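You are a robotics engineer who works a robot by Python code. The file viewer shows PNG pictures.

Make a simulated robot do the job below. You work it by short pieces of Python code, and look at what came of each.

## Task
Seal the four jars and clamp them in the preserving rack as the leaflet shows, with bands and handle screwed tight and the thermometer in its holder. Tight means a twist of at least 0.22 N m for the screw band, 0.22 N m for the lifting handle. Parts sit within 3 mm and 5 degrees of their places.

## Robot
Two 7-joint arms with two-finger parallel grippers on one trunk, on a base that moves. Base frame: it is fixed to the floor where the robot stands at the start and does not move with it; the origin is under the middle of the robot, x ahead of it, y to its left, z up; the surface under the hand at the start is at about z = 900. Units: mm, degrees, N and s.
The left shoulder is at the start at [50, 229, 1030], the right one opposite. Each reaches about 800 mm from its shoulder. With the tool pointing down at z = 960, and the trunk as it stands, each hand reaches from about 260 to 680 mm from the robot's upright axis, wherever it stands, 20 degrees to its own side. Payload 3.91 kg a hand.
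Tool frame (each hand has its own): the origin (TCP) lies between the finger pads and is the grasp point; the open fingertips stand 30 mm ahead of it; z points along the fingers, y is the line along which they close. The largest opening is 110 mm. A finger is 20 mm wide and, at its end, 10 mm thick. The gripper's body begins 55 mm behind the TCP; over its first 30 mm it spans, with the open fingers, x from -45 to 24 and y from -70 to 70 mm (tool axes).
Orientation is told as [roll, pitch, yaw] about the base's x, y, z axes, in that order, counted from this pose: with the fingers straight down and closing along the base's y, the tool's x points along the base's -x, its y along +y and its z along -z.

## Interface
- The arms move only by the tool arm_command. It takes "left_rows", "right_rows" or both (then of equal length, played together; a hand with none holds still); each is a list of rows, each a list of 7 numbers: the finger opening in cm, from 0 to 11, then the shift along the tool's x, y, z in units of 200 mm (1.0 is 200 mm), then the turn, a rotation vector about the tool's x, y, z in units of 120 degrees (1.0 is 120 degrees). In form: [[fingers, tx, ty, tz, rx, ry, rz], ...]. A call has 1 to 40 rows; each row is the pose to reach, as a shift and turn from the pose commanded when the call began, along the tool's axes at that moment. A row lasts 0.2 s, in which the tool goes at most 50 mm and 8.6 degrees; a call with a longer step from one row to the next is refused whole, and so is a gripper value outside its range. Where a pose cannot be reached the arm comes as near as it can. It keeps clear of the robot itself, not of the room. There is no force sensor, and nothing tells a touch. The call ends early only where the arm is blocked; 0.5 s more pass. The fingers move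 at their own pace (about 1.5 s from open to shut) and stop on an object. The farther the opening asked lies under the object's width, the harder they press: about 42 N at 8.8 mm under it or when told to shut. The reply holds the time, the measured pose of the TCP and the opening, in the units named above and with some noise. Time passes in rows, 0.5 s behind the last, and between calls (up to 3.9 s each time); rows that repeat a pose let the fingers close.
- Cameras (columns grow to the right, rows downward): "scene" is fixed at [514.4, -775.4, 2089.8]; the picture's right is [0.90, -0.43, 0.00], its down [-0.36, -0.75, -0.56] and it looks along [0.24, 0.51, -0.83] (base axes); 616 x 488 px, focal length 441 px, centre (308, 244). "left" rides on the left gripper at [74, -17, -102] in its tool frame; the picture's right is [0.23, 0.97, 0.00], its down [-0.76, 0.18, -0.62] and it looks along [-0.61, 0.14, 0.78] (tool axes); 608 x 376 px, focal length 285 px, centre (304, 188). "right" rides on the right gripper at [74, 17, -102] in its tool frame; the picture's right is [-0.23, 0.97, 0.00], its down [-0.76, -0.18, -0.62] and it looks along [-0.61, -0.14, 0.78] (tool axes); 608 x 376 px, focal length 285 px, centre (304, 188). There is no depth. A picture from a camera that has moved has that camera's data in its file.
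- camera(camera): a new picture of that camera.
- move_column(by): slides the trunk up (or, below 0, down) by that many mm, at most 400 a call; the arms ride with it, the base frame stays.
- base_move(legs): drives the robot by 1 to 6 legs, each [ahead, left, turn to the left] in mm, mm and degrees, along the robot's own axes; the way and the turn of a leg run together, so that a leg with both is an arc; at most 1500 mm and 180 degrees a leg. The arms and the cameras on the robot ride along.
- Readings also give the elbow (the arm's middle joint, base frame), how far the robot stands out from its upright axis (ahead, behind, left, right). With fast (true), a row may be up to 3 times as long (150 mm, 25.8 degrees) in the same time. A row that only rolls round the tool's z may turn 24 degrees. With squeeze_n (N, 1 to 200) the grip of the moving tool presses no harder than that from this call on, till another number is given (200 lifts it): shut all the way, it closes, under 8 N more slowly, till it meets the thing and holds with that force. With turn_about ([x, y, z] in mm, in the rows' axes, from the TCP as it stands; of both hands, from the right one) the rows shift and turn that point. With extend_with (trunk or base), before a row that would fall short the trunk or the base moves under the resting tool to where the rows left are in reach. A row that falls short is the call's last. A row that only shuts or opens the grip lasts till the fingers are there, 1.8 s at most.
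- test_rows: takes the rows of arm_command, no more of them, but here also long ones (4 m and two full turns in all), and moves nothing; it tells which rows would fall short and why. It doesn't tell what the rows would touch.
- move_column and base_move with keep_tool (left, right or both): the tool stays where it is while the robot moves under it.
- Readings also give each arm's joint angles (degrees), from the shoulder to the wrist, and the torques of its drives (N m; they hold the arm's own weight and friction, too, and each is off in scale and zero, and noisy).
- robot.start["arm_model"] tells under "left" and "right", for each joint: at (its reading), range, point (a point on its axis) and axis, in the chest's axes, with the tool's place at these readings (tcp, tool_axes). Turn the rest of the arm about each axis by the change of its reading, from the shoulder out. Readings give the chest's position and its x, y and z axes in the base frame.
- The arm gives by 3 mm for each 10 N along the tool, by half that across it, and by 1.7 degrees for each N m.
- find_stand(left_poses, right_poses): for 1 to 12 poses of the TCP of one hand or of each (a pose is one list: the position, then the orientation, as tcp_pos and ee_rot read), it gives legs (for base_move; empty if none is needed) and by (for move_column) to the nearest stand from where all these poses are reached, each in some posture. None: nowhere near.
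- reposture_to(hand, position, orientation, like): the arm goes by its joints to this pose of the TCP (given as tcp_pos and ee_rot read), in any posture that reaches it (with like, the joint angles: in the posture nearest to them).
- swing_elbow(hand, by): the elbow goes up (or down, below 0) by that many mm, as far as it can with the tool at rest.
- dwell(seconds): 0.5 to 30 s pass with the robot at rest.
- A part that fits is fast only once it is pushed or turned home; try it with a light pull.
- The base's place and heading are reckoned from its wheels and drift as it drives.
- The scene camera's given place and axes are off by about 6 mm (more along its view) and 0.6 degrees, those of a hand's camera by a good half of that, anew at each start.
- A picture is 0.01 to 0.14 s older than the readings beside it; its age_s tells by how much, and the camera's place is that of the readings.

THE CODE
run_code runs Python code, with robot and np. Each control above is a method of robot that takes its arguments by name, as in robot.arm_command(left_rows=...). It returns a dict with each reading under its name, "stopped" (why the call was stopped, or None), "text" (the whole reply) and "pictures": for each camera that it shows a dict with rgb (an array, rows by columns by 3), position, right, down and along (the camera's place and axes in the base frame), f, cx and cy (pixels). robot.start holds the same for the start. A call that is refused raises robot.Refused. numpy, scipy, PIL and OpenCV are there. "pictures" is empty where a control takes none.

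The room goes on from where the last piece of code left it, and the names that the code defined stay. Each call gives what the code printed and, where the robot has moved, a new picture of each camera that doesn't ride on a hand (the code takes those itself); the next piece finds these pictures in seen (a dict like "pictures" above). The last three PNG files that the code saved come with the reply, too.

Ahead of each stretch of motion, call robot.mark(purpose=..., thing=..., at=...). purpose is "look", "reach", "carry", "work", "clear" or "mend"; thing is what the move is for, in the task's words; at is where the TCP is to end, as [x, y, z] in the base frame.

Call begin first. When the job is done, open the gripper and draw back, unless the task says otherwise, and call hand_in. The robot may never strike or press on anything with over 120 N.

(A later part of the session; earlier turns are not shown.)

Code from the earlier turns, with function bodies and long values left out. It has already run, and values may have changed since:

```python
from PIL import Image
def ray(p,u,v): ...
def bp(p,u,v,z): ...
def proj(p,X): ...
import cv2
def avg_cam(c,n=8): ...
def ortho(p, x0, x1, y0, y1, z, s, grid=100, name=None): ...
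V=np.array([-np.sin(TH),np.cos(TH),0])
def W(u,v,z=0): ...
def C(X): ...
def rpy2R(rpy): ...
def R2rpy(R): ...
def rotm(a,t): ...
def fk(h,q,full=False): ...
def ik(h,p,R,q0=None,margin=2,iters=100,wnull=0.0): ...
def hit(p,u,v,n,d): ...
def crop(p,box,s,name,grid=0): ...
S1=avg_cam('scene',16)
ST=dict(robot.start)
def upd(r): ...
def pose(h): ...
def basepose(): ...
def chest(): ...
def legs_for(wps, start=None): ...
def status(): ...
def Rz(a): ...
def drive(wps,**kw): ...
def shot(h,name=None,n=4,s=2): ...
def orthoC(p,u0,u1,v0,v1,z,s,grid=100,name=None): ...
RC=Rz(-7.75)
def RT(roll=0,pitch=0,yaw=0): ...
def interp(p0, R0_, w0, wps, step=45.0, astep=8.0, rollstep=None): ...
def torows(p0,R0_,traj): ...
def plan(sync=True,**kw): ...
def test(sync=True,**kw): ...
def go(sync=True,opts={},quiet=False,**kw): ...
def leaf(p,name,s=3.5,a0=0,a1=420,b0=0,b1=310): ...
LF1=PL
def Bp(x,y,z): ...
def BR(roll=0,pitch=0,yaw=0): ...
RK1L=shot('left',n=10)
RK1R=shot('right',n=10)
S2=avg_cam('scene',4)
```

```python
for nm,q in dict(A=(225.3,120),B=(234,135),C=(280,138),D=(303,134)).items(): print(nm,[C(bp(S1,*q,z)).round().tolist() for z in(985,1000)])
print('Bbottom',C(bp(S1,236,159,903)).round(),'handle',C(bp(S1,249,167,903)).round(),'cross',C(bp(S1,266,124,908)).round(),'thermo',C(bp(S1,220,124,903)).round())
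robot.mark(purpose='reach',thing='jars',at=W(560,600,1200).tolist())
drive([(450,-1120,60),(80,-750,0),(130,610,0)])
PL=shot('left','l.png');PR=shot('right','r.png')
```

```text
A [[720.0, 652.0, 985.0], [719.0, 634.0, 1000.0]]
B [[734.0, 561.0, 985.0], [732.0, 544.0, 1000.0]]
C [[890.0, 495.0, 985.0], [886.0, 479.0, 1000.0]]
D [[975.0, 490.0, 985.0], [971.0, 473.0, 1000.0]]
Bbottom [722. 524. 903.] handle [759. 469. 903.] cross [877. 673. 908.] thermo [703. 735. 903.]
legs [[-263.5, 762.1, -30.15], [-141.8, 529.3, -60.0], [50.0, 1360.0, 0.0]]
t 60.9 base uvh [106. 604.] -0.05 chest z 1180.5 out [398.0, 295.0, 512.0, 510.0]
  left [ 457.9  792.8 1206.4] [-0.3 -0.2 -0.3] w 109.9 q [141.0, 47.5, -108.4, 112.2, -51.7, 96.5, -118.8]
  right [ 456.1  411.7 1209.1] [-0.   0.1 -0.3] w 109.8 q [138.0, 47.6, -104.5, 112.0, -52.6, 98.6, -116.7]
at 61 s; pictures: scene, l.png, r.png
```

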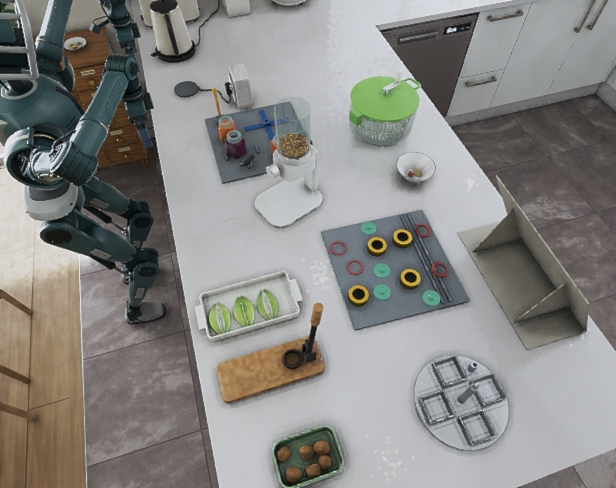

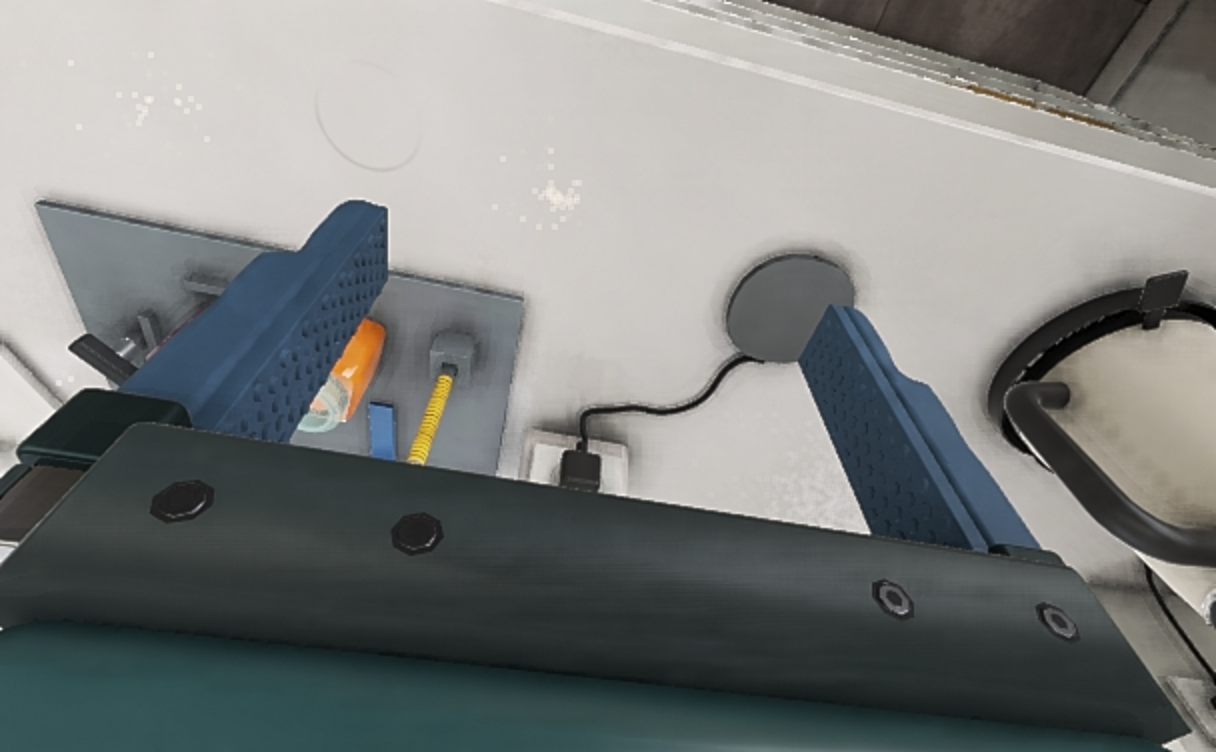

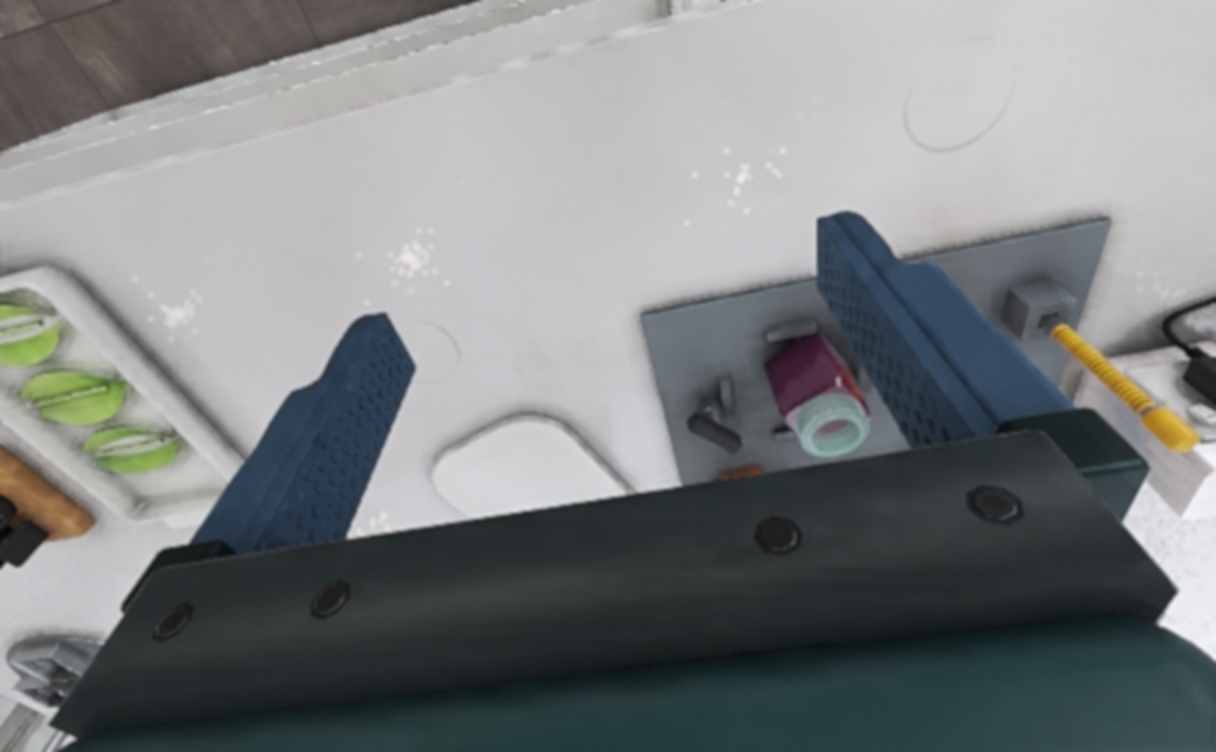

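```python
S2=avg_cam('scene',8); M1L=shot('left',n=8); M1R=shot('right',n=8)
crop(S2,(0,40,200,340),4,'a.png',20)
crop(M1R,(310,90,608,260),5,'b.png',10);crop(M1L,(10,90,290,250),5,'c.png',10)
print('edge',[C(bp(M1L,*q,900)).round() for q in[(245,0),(607,96)]],[C(bp(M1R,*q,900)).round() for q in[(0,103),(380,0)]])
print('mat',[C(bp(M1L,*q,903)).round() for q in[(18,101),(262,149)]],[C(bp(M1R,*q,903)).round() for q in[(321,156),(555,109)]],[C(bp(S2,*q,903)).round() for q in[(222.3,183),(205,119)]])
```

```text
edge [array([437., 712., 900.]), array([ 437., 1238.,  900.])] [array([438., -51., 900.]), array([440., 510., 900.])]
mat [array([636., 397., 903.]), array([637., 760., 903.])] [array([639., 398., 903.]), array([639., 756., 903.])] [array([648., 421., 903.]), array([651., 783., 903.])]
at 61 s; pictures: a.png, b.png, c.png
```

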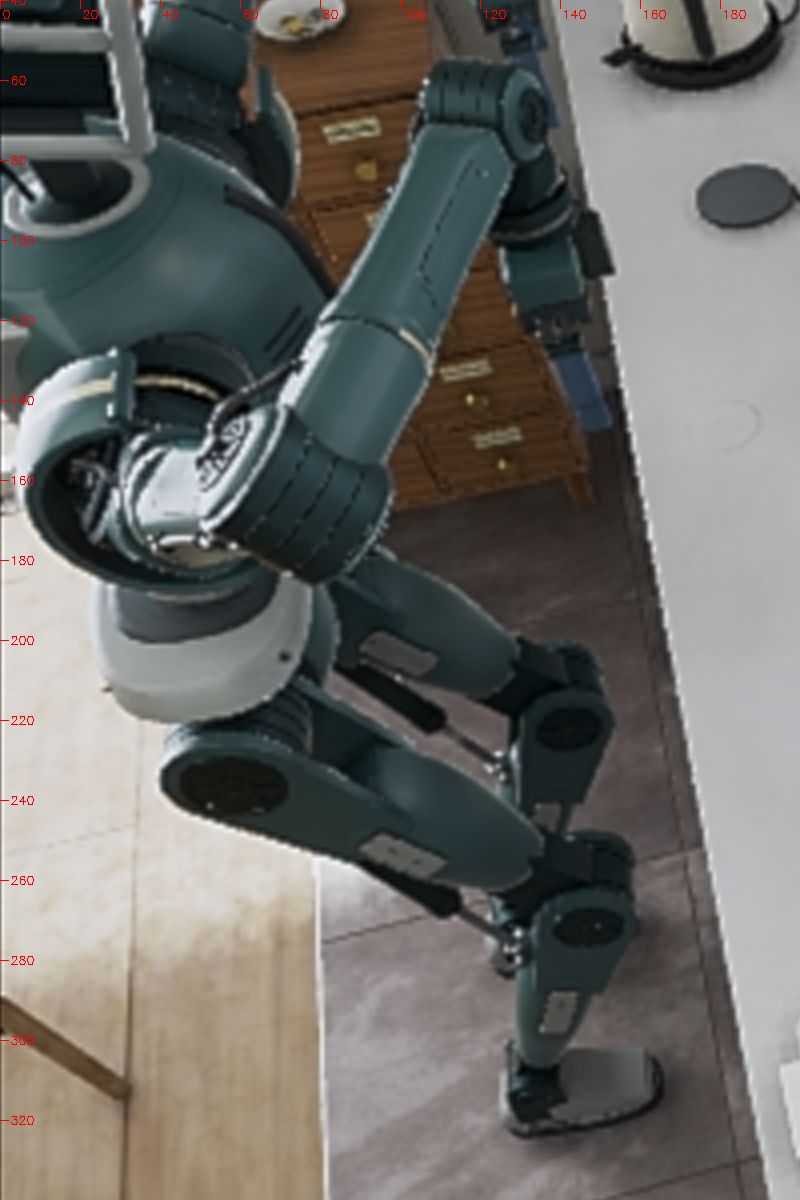

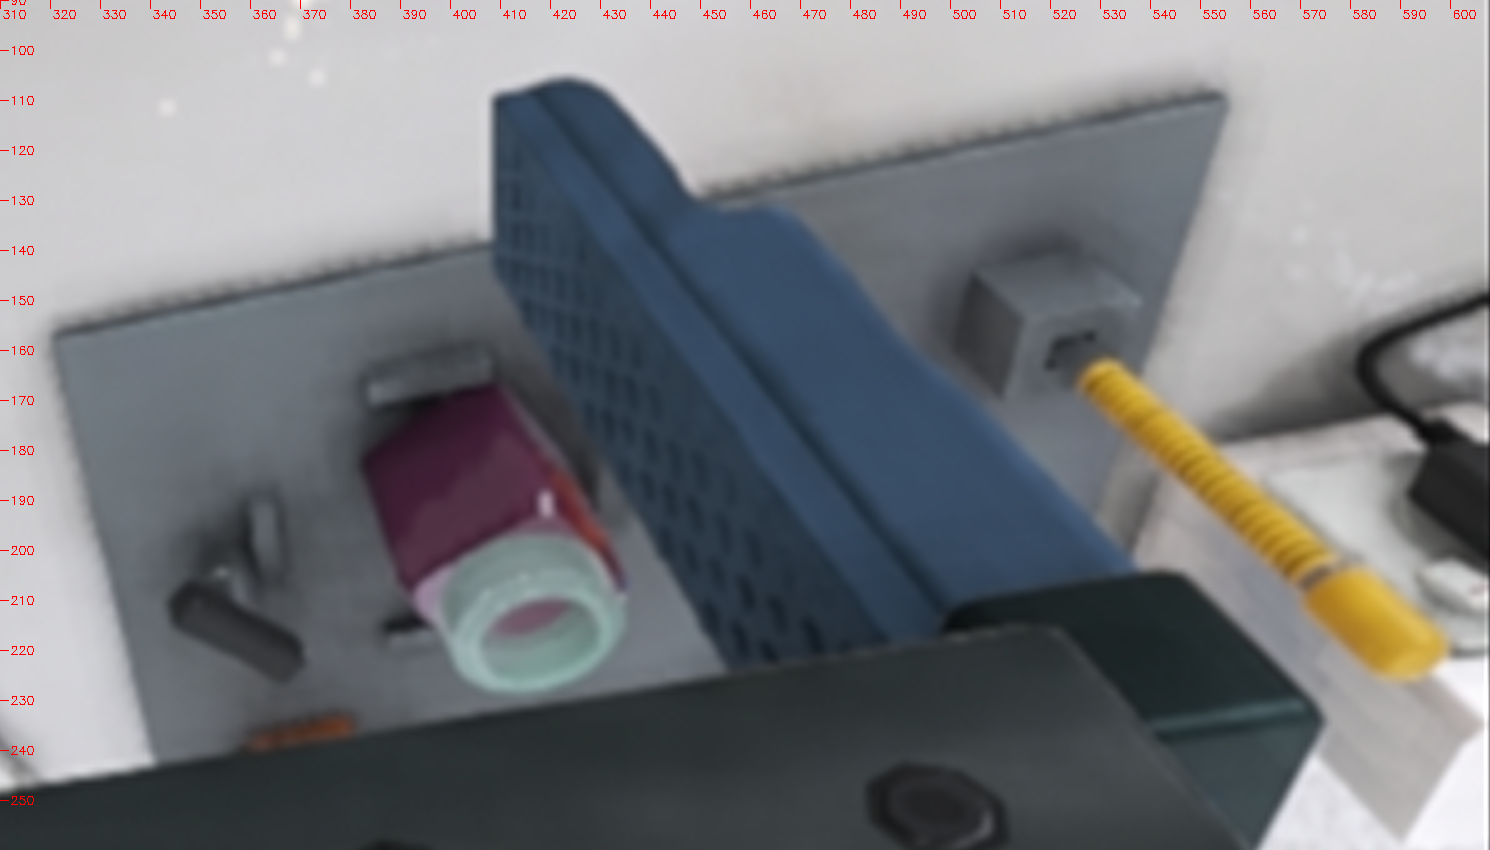

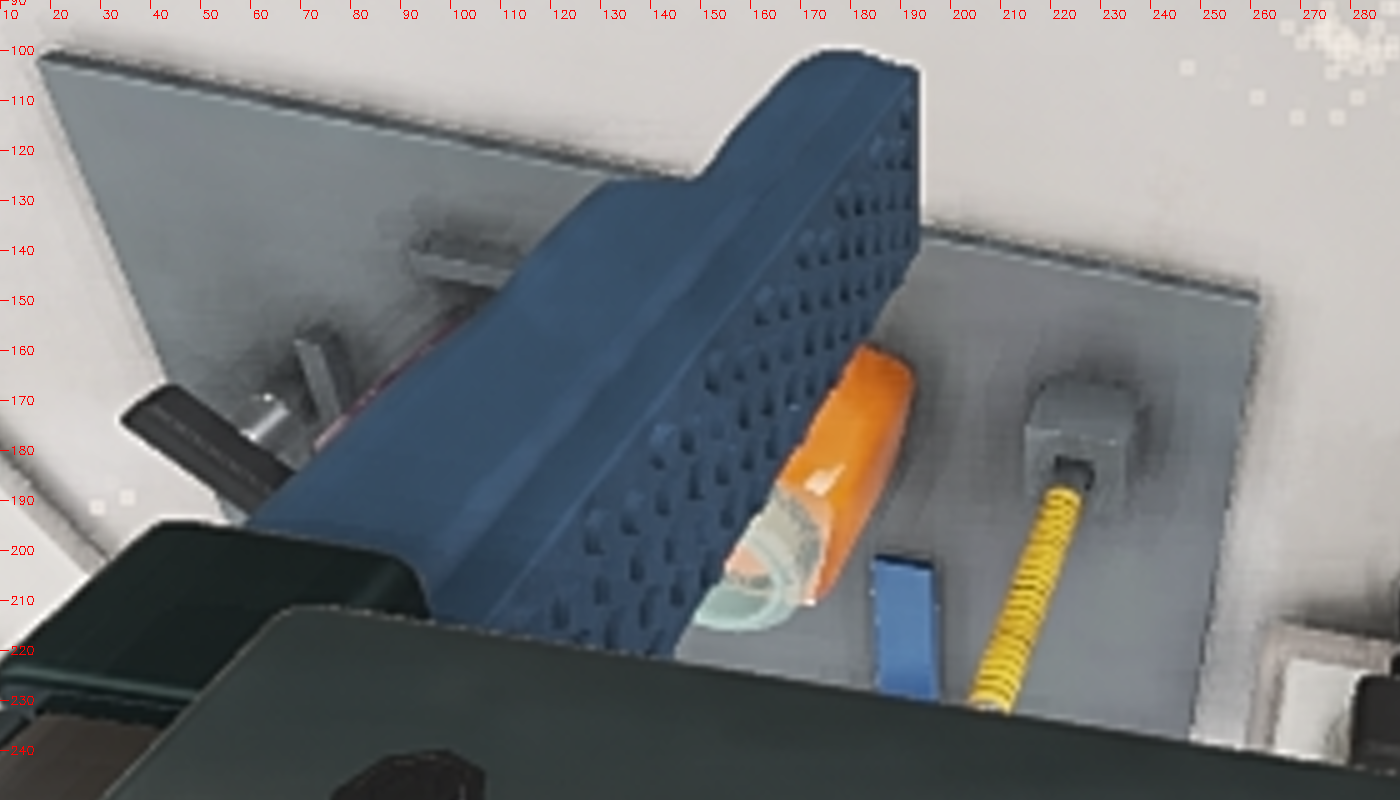

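```python
off=np.array([118,628,0])
print('toe',(C(bp(S2,166,313,5))-off).round(),'heel',(C(bp(S2,126,322,5))-off).round(),'footside',(C(bp(S2,146,322,0))-off).round())
for nm,q in dict(rk=(147,271.5),rkfront=(159,268),hip=(58,236),hipback=(40,236),waist=(45,218),thighside=(102,254)).items():
    print(nm,[(C(hit(S2,*q,V,628+y))-off).round().tolist() for y in(-220,-190,-160,-130)])
print('lk',[(C(hit(S2,142,221,V,628+y))-off).round().tolist() for y in(40,70,100)])
print('chestfront',[(C(hit(S2,83,112,V,628+y))-off).round().tolist() for y in(0,-50)])
# tool-frame camera
NOM={}
for h,p in(('left',M1L),('right',M1R)):
    t,R=pose(h); print(h,(R.T@(p['position']-t)).round(1),[ (R.T@p[k]).round(4).tolist() for k in('right','down','along')])
ps=[robot.camera(camera='left')['pictures']['left'] for i in range(6)]
print([ (q['position'].tolist(),q['along'].tolist()) for q in ps])
```

```text
toe [  99. -159.    5.] heel [-103. -147.    5.] footside [  -7. -175.    0.]
rk [[142.0, -220.0, 500.0], [133.0, -190.0, 457.0], [123.0, -160.0, 414.0], [113.0, -130.0, 371.0]]
rkfront [[193.0, -220.0, 503.0], [185.0, -190.0, 460.0], [176.0, -160.0, 417.0], [168.0, -130.0, 374.0]]
hip [[-60.0, -220.0, 844.0], [-75.0, -190.0, 810.0], [-90.0, -160.0, 776.0], [-105.0, -130.0, 742.0]]
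hipback [[-109.0, -220.0, 865.0], [-125.0, -190.0, 831.0], [-141.0, -160.0, 798.0], [-158.0, -130.0, 765.0]]
waist [[-56.0, -220.0, 944.0], [-70.0, -190.0, 913.0], [-85.0, -160.0, 882.0], [-100.0, -130.0, 851.0]]
thighside [[30.0, -220.0, 687.0], [17.0, -190.0, 649.0], [4.0, -160.0, 611.0], [-8.0, -130.0, 573.0]]
lk [[154.0, 40.0, 519.0], [146.0, 70.0, 485.0], [139.0, 100.0, 450.0]]
chestfront [[155.0, 0.0, 1151.0], [168.0, -50.0, 1186.0]]
left [  73.6  -17.7 -103.5] [[0.2269, 0.974, 0.0004], [-0.7619, 0.1777, -0.6229], [-0.6068, 0.141, 0.7823]]
right [  72.9   17.4 -102.5] [[-0.2265, 0.974, 0.0003], [-0.7617, -0.1769, -0.6232], [-0.6069, -0.1415, 0.7821]]
[([485.0, 717.2, 1309.7], [0.6227, 0.0497, -0.7809]), ([485.0, 717.2, 1309.7], [0.6227, 0.0497, -0.7809]), ([485.0, 717.2, 1309.7], [0.6227, 0.0497, -0.7809]), ([485.0, 717.2, 1309.7], [0.6227, 0.0497, -0.7809]), ([485.0, 717.2, 1309.7], [0.6227, 0.0497, -0.7809]), ([485.0, 717.2, 1309.7], [0.6227, 0.0497, -0.7809])]
at 61 s; pictures: none, as the robot has not moved
```

```python
def nomcam(h):
    s=1 if h=='left' else -1
    right=np.array([0.2272*s,0.9738,0.]); along=np.array([-0.6068,0.1415*s,0.7822])
    right/=np.linalg.norm(right); along-=right*(along@right); along/=np.linalg.norm(along); down=np.cross(along,right)
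    return dict(position=np.array([74,-17.*s,-102]),right=right,down=down,along=along,f=284.6,cx=304.,cy=188.)
def draw(p,box,s,name,curves=(),pts=(),grid=10,cam=None):
    im=crop(p,box,s,None,grid); cam=cam or p
    for c in curves:
        q=(proj(cam,c)-np.array(box[:2]))*s
        cv2.polylines(im,[np.round(q*16-8).astype(np.int32)],False,(255,0,255),1,cv2.LINE_AA,4)
    for X in pts:
        q=(proj(cam,X)-np.array(box[:2]))*s
        cv2.drawMarker(im,tuple(np.round(q-0.5).astype(int).tolist()),(255,0,0),cv2.MARKER_CROSS,12,1)
    if name: Image.fromarray(im).save(name)
    return im
def fing(w): return [np.array([[10,s*w/2,-30],[10,s*w/2,30],[-10,s*w/2,30],[-10,s*w/2,-30]]) for s in(1,-1)]
a=draw(M1L,(130,85,230,205),7,None,fing(109.9),cam=nomcam('left'));b=draw(M1L,(380,135,480,255),7,None,fing(109.9),cam=nomcam('left'))
Image.fromarray(np.hstack([a,b])).save('a.png')
a=draw(M1R,(130,140,230,260),7,None,fing(109.9),cam=nomcam('right'));b=draw(M1R,(390,90,490,210),7,None,fing(109.9),cam=nomcam('right'))
Image.fromarray(np.hstack([a,b])).save('b.png')
```

```text
at 61 s; pictures: a.png, b.png
```

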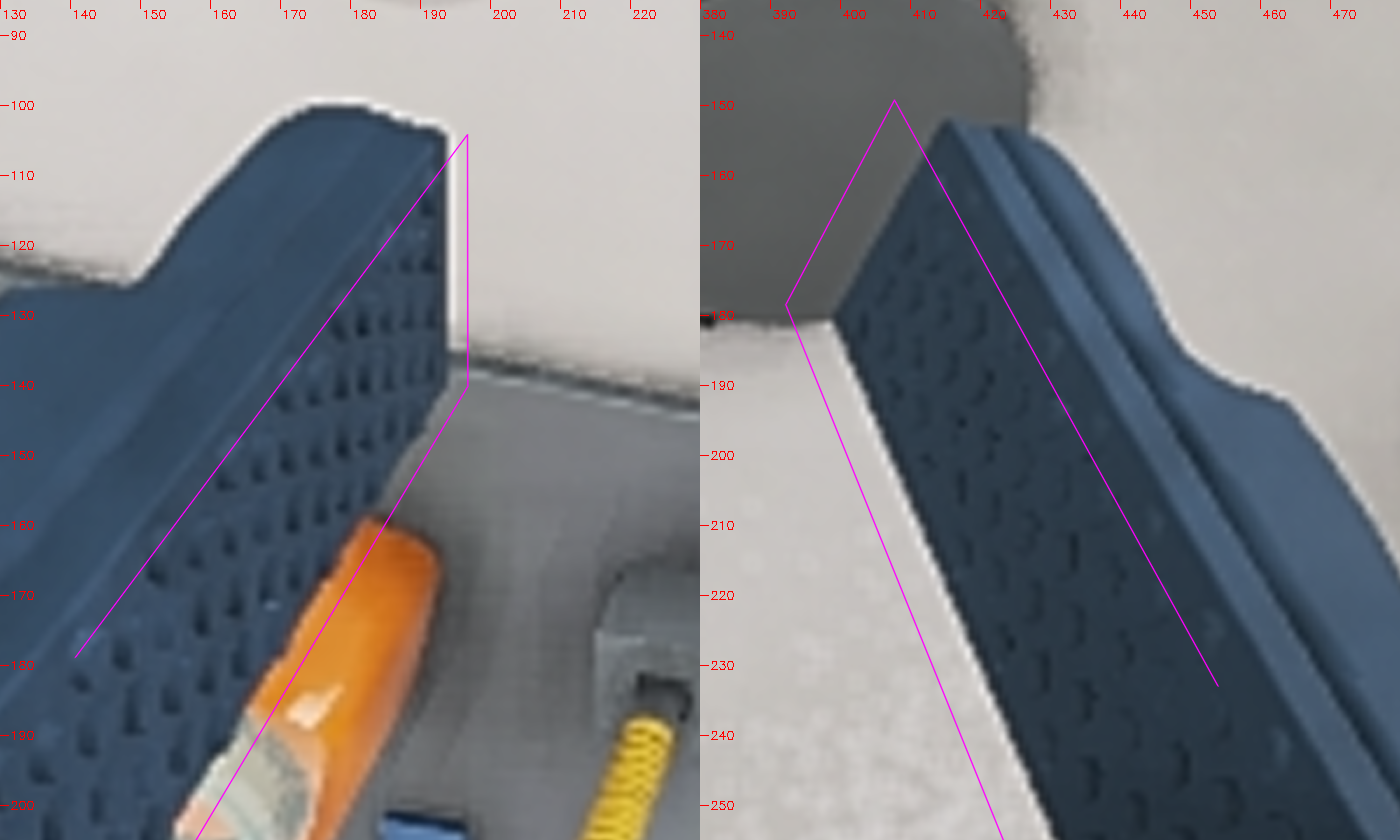

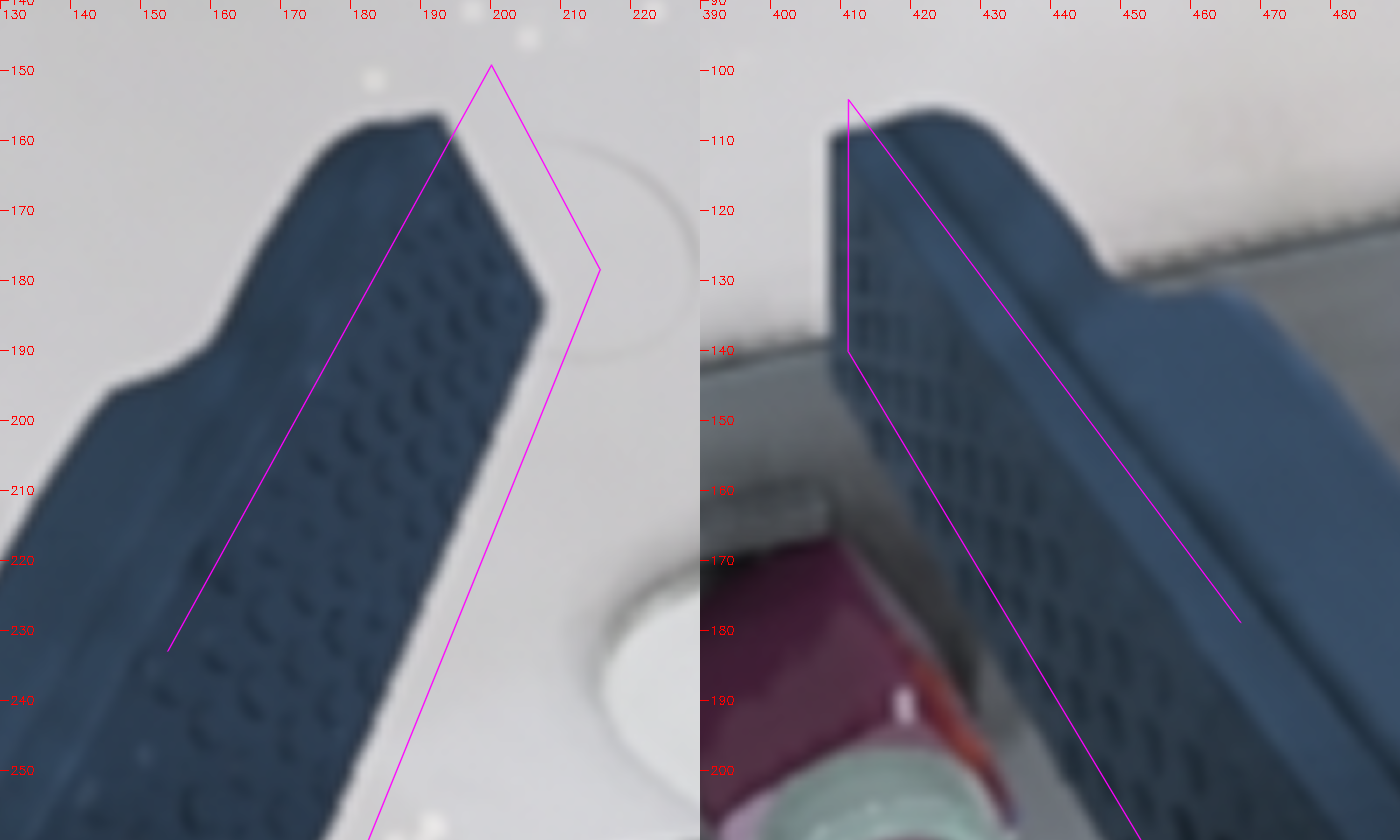

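```python
def tri(obs):
    A=np.zeros((3,3));b=np.zeros(3)
    for p,u,v in obs:
        o,d=ray(p,u,v); M=np.eye(3)-np.outer(d,d); A+=M;b+=M@o
    X=np.linalg.solve(A,b); return X,[ (proj(p,X)-[u,v]).round(1).tolist() for p,u,v in obs]
for z in(985,995,1005): print(z,'B',C(bp(M1R,417,217,z)).round(1),C(bp(S1,234,135.3,z)).round(1)-[11,24,0],'A',C(bp(M1L,157,207,z)).round(1),C(bp(S1,225.3,120,z)).round(1)-[11,24,0])
a,b=C(bp(M1R,383,182,903)),C(bp(M1R,409,167,903)); print(a,b,np.degrees(np.arctan2(*(b-a)[1::-1])),np.linalg.norm(b-a))
a,b=C(bp(M1L,182,158.5,903)),C(bp(M1L,193,165,903)); print(a,b,np.degrees(np.arctan2(*(b-a)[1::-1])),np.linalg.norm(b-a))
X,e=tri([(M1L,224.5,185),(M1R,524.5,160.5)]);print('thermo hole',C(X).round(1),e)
print('thermo top',C(hit(M1R,590,220,V,C(X)[1])).round(1))
X,e=tri([(M1L,40,174),(M1R,347,211)]);print('handle end',C(X).round(1),e)
```

```text
985 B [734.9 530.5 985. ] [722.5 535.8 985. ] A [725.9 617.8 985. ] [709.3 627.9 985. ]
995 B [724.2 527.4 995. ] [721.4 524.4 995. ] A [715.3 622.6 995. ] [708.4 615.7 995. ]
1005 B [ 713.4  524.3 1005. ] [ 720.3  513.  1005. ] A [ 704.8  627.5 1005. ] [ 707.4  603.4 1005. ]
[718.63159961 495.53882648 903.        ] [696.04058649 541.42828461 903.        ] 116.21065430652035 51.148765777308256
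[685.96428992 629.79047778 903.        ] [695.4099147  647.78736351 903.        ] 62.307366565104886 20.325051620300794
thermo hole [700.6 708.8 935.1] [[-0.0, 0.1], [-0.1, -0.1]]
thermo top [ 701.3  708.8 1066.1]
handle end [735.4 423.1 944.8] [[0.1, -0.3], [0.0, 0.3]]
at 61 s; pictures: none, as the robot has not moved
```

```python
LOG=[]
def snap(h,name=None,n=6,s=2,tag=''):
    p=shot(h,name,n,s); p['h']=h; p['tcp'],p['R']=pose(h); p['w']=ST[h+'_width']; p['q']=list(ST[h+'_joint angles']); p['base']=basepose(); p['t']=ST['time']; p['chest']=chest(); p['tag']=tag
    LOG.append(p); return p
robot.mark(purpose='reach',thing='purple jar',at=W(722,527,985).tolist())
drive([(195,604,0)])
V1L=snap('left');V1R=snap('right')
go(right=[dict(p=W(715,520,1090),R=RT(0,0,26),w=84,n=8)],left=[dict(p=W(610,800,1160),R=RT(0,0,-28),w=84,n=8)])
V2L=snap('left','l.png');V2R=snap('right','r.png')
```

```text
legs [[89.0, 0.0, 0.05]]
STOPPED: stopped in leg 1: the robot was blocked (the scanner: something stands in the base's way); the commanded pose is now the measured one
t 64.1 base uvh [135.8 604.2] -0.15 chest z 1180.0 out [397.0, 295.0, 512.0, 510.0]
  left [ 490.4  793.  1208.7] [-0.3 -0.2 -0.3] w 109.9 q [141.0, 47.5, -108.4, 112.2, -51.7, 96.6, -118.8]
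  right [ 489.8  413.8 1209.1] [ 0.   0.  -0.3] w 109.8 q [138.0, 47.6, -104.5, 112.0, -52.6, 98.6, -116.7]
right n 8 t 66.2 at [ 713.6  520.1 1088.7] err [-1.4  0.1 -1.3] [-0.27  0.09  0.05] w 84.2 q [108.6, 11.4, -106.5, 57.1, -68.0, 89.9, -163.1] cz 1181.8
left n 8 t 66.2 at [ 610.   800.3 1159.9] err [-0.   0.3 -0.1] [-0.04  0.14 -0.25] w 84.1 q [124.7, 39.4, -108.2, 91.2, -63.6, 94.4, -159.5] cz 1181.8
at 66 s; pictures: scene, l.png, r.png
```

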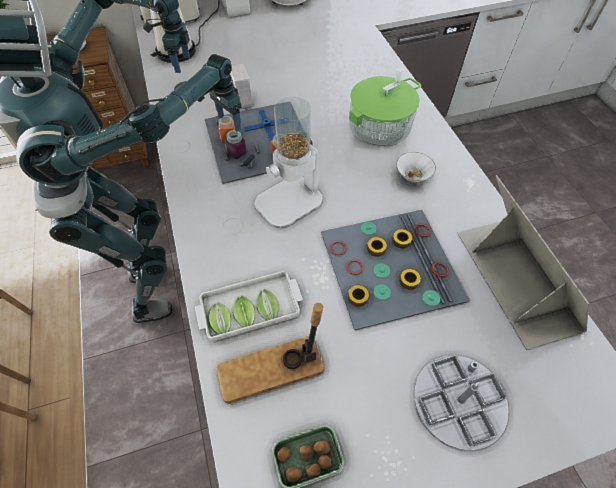

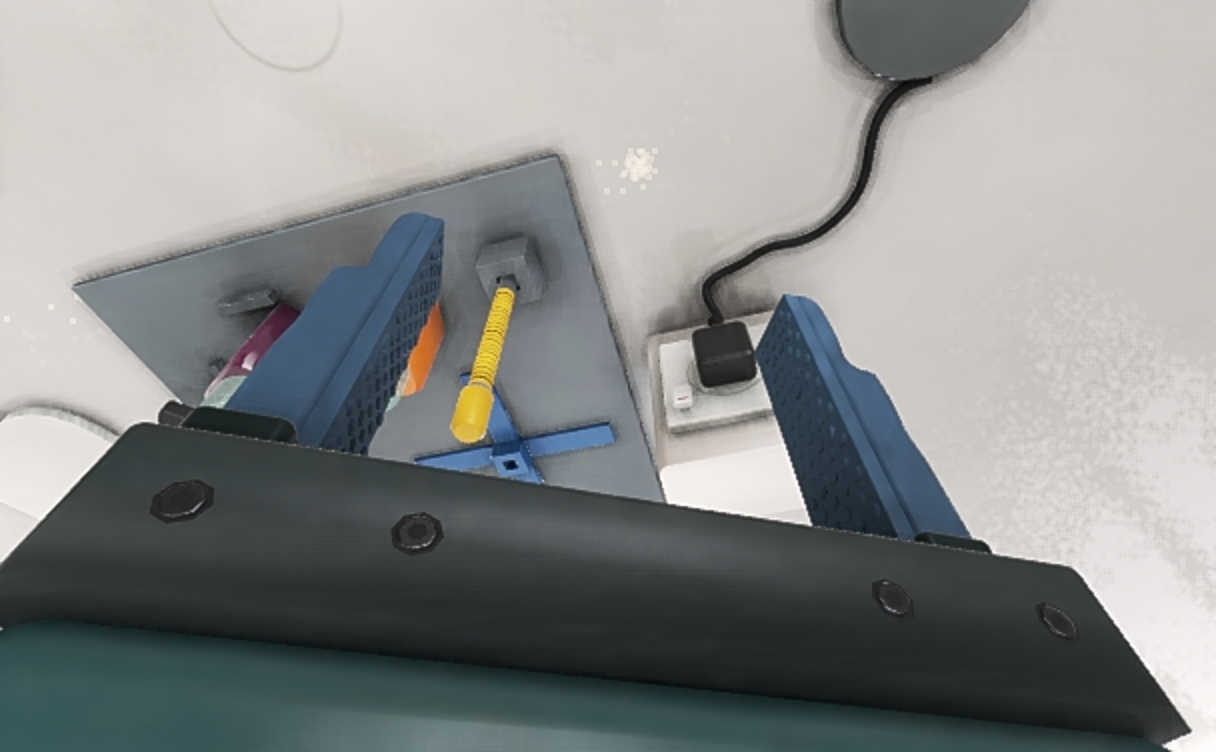

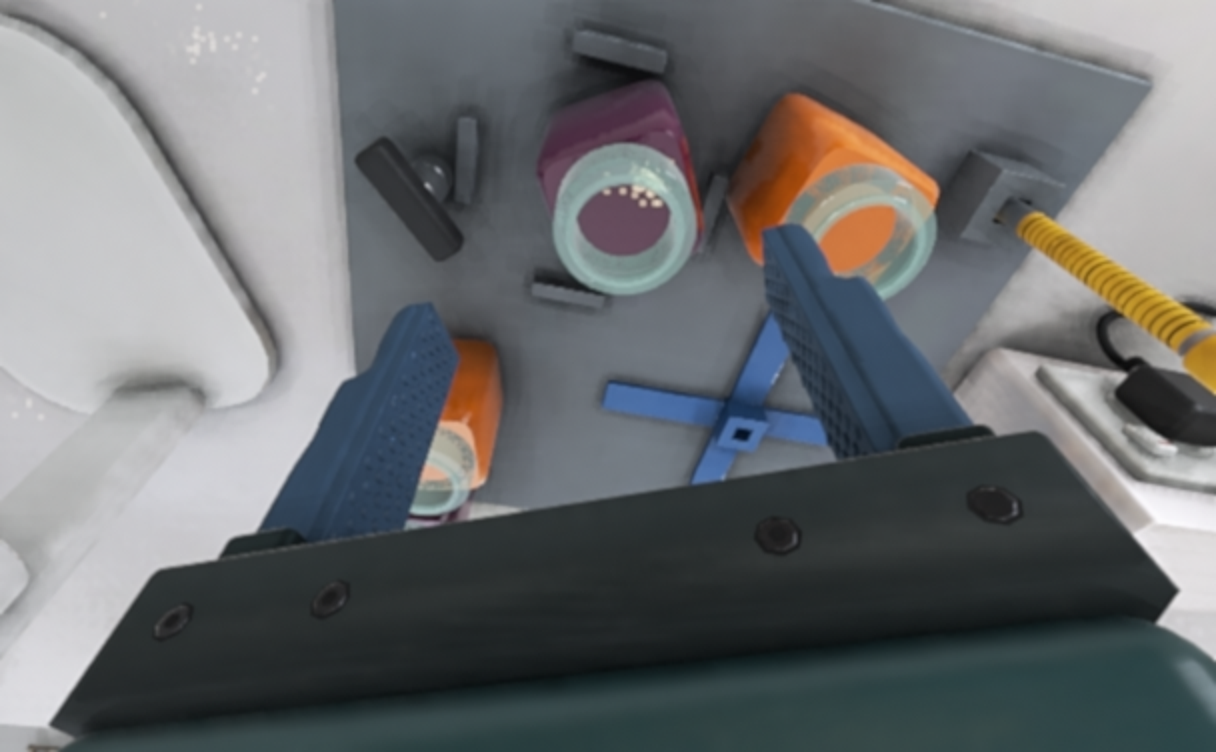

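```python
def circ(c,r,n=60,R=None):
    t=np.linspace(0,2*np.pi,n+1); P=np.stack([r*np.cos(t),r*np.sin(t),0*t],1)
    return np.asarray(c)+(P if R is None else P@R.T)
def sq(c,a,yaw,b=None):
    b=a if b is None else b
    return np.asarray(c)+np.array([[a,b,0],[-a,b,0],[-a,-b,0],[a,-b,0],[a,b,0]])@(RC@Rz(yaw)).T
crop(V2R,(255,20,480,160),7,'a.png',10)
orthoC(V2R,660,790,450,680,998,6,10,'b.png');orthoC(V1R,660,790,450,680,998,6,10,'c.png');
```

```text
at 66 s; pictures: a.png, b.png, c.png
```

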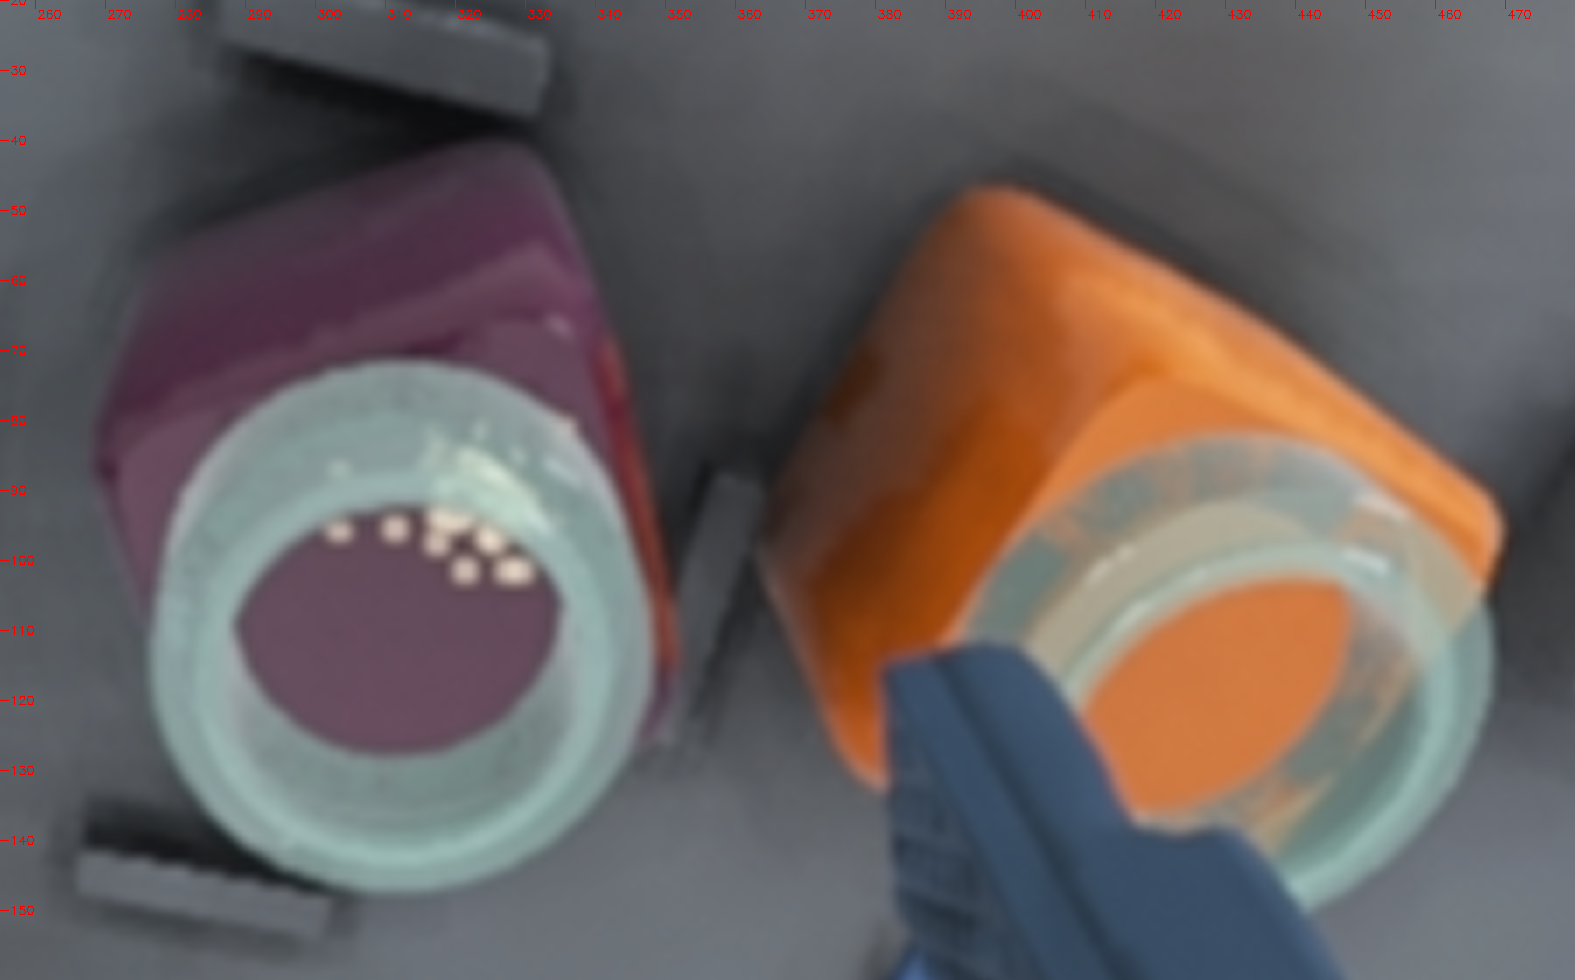

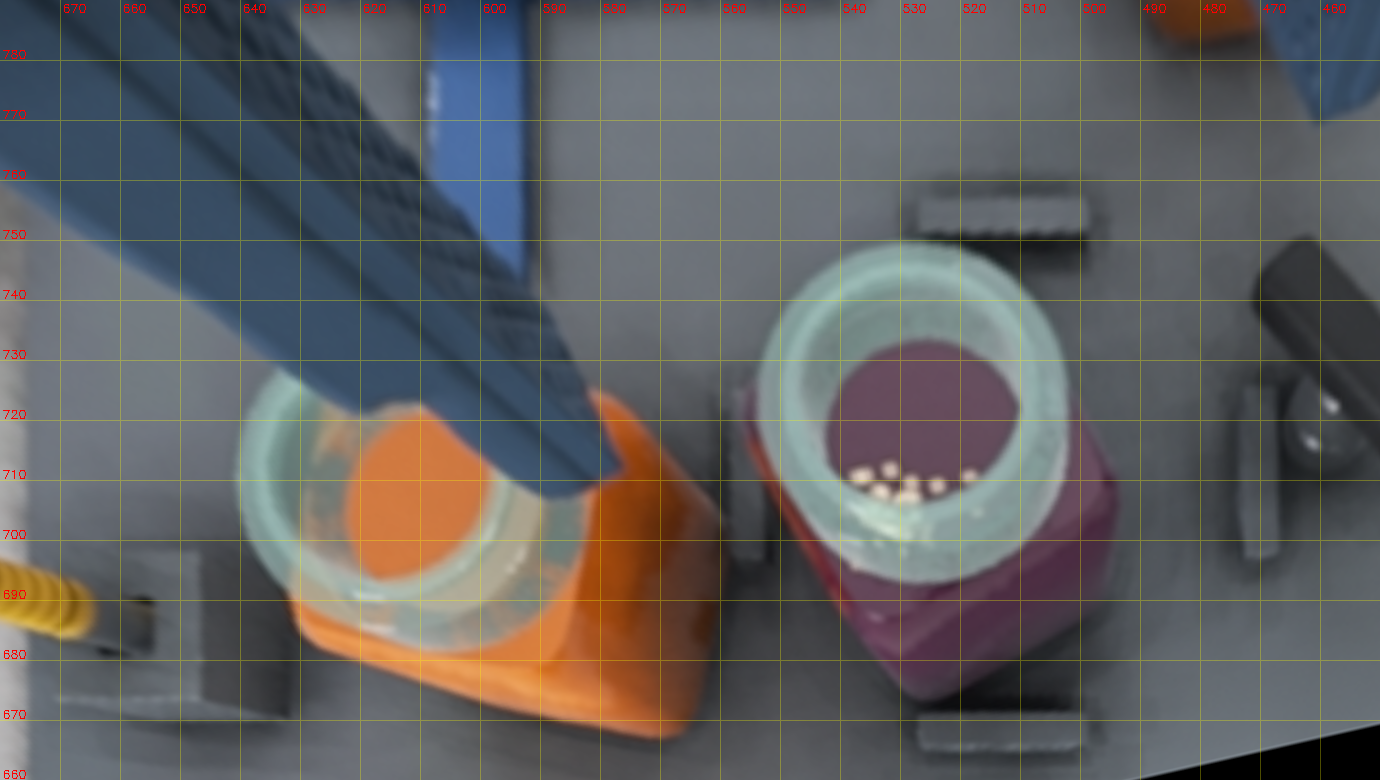

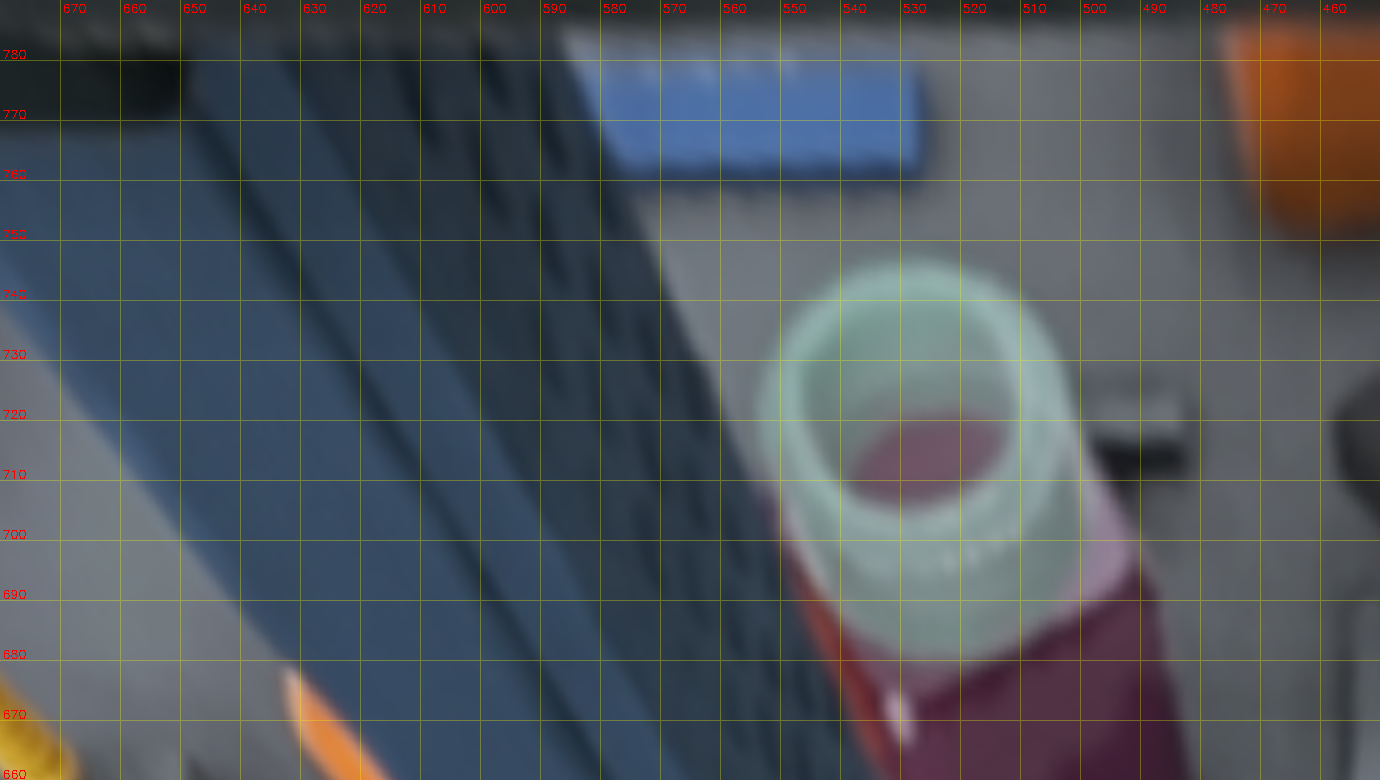

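```python
robot.mark(purpose='reach',thing='purple jar',at=W(725,528.5,982).tolist())
go(right=[dict(p=W(725,528.5,1035),R=RT(0,0,28.5),w=74,n=3),dict(p=W(725,528.5,982),n=3),dict(n=1)])
V3R=snap('right','r.png')
```

```text
right n 7 t 67.7 at [725.5 528.8 983. ] err [0.5 0.3 1. ] [ 0.14 -0.04 -0.15] w 74.3 q [99.0, 9.2, -110.9, 55.1, -71.2, 79.5, -166.1] cz 1180.9
at 68 s; pictures: scene, r.png
```

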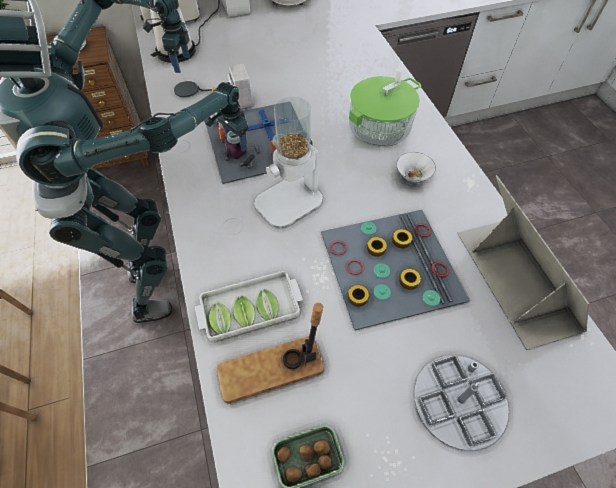

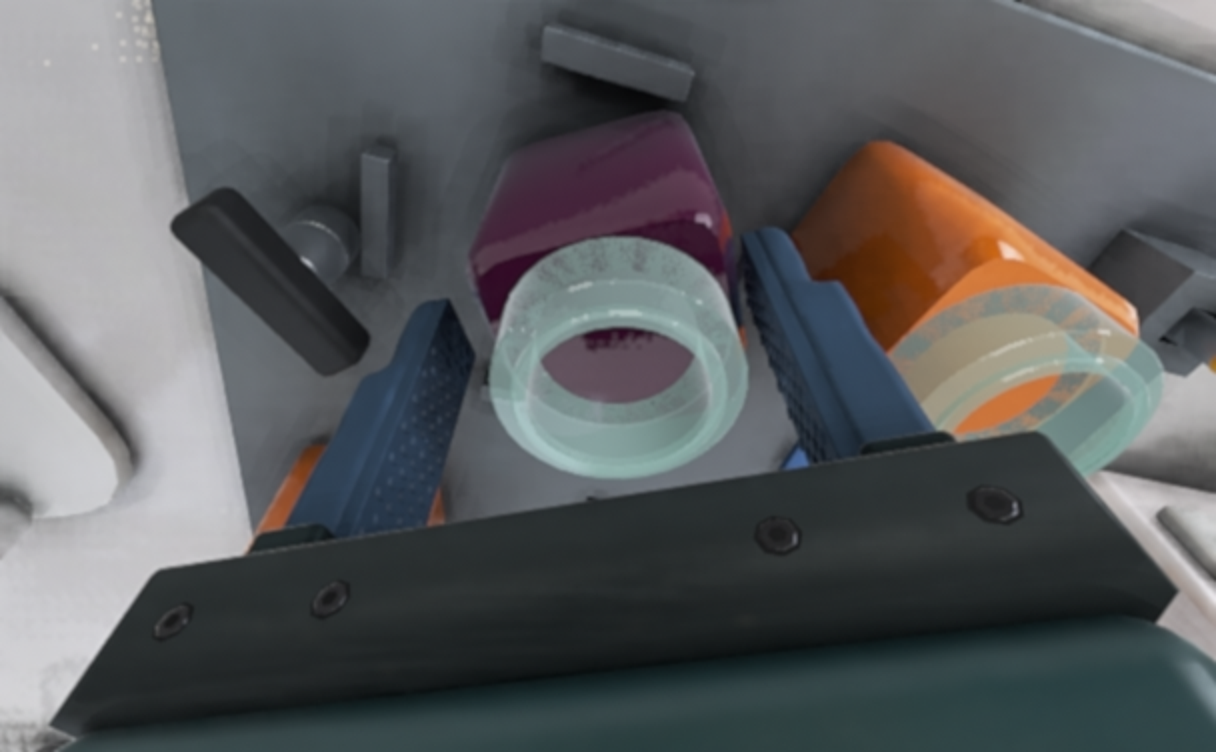

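```python
def tiles(items,name,half=22,s=7,cols=4):
    ims=[]
    for p,(u,v) in items:
        u,v=int(round(u)),int(round(v)); ims.append(crop(p,(u-half,v-half,u+half,v+half),s,None,10))
    while len(ims)%cols: ims.append(np.zeros_like(ims[0]))
    Image.fromarray(np.vstack([np.hstack(ims[i:i+cols]) for i in range(0,len(ims),cols)])).save(name)
def enh(p,lo=0,hi=170):
    q=dict(p); q['rgb']=np.clip((p['rgb'].astype(float)-lo)*255/(hi-lo),0,255).astype(np.uint8); return q
crop(enh(V3R),(160,0,400,200),6,'a.png',10);crop(enh(V2R),(160,0,400,170),6,'b.png',10);crop(enh(V1R),(300,80,608,250),5,'c.png',10);
```

```text
at 68 s; pictures: a.png, b.png, c.png
```

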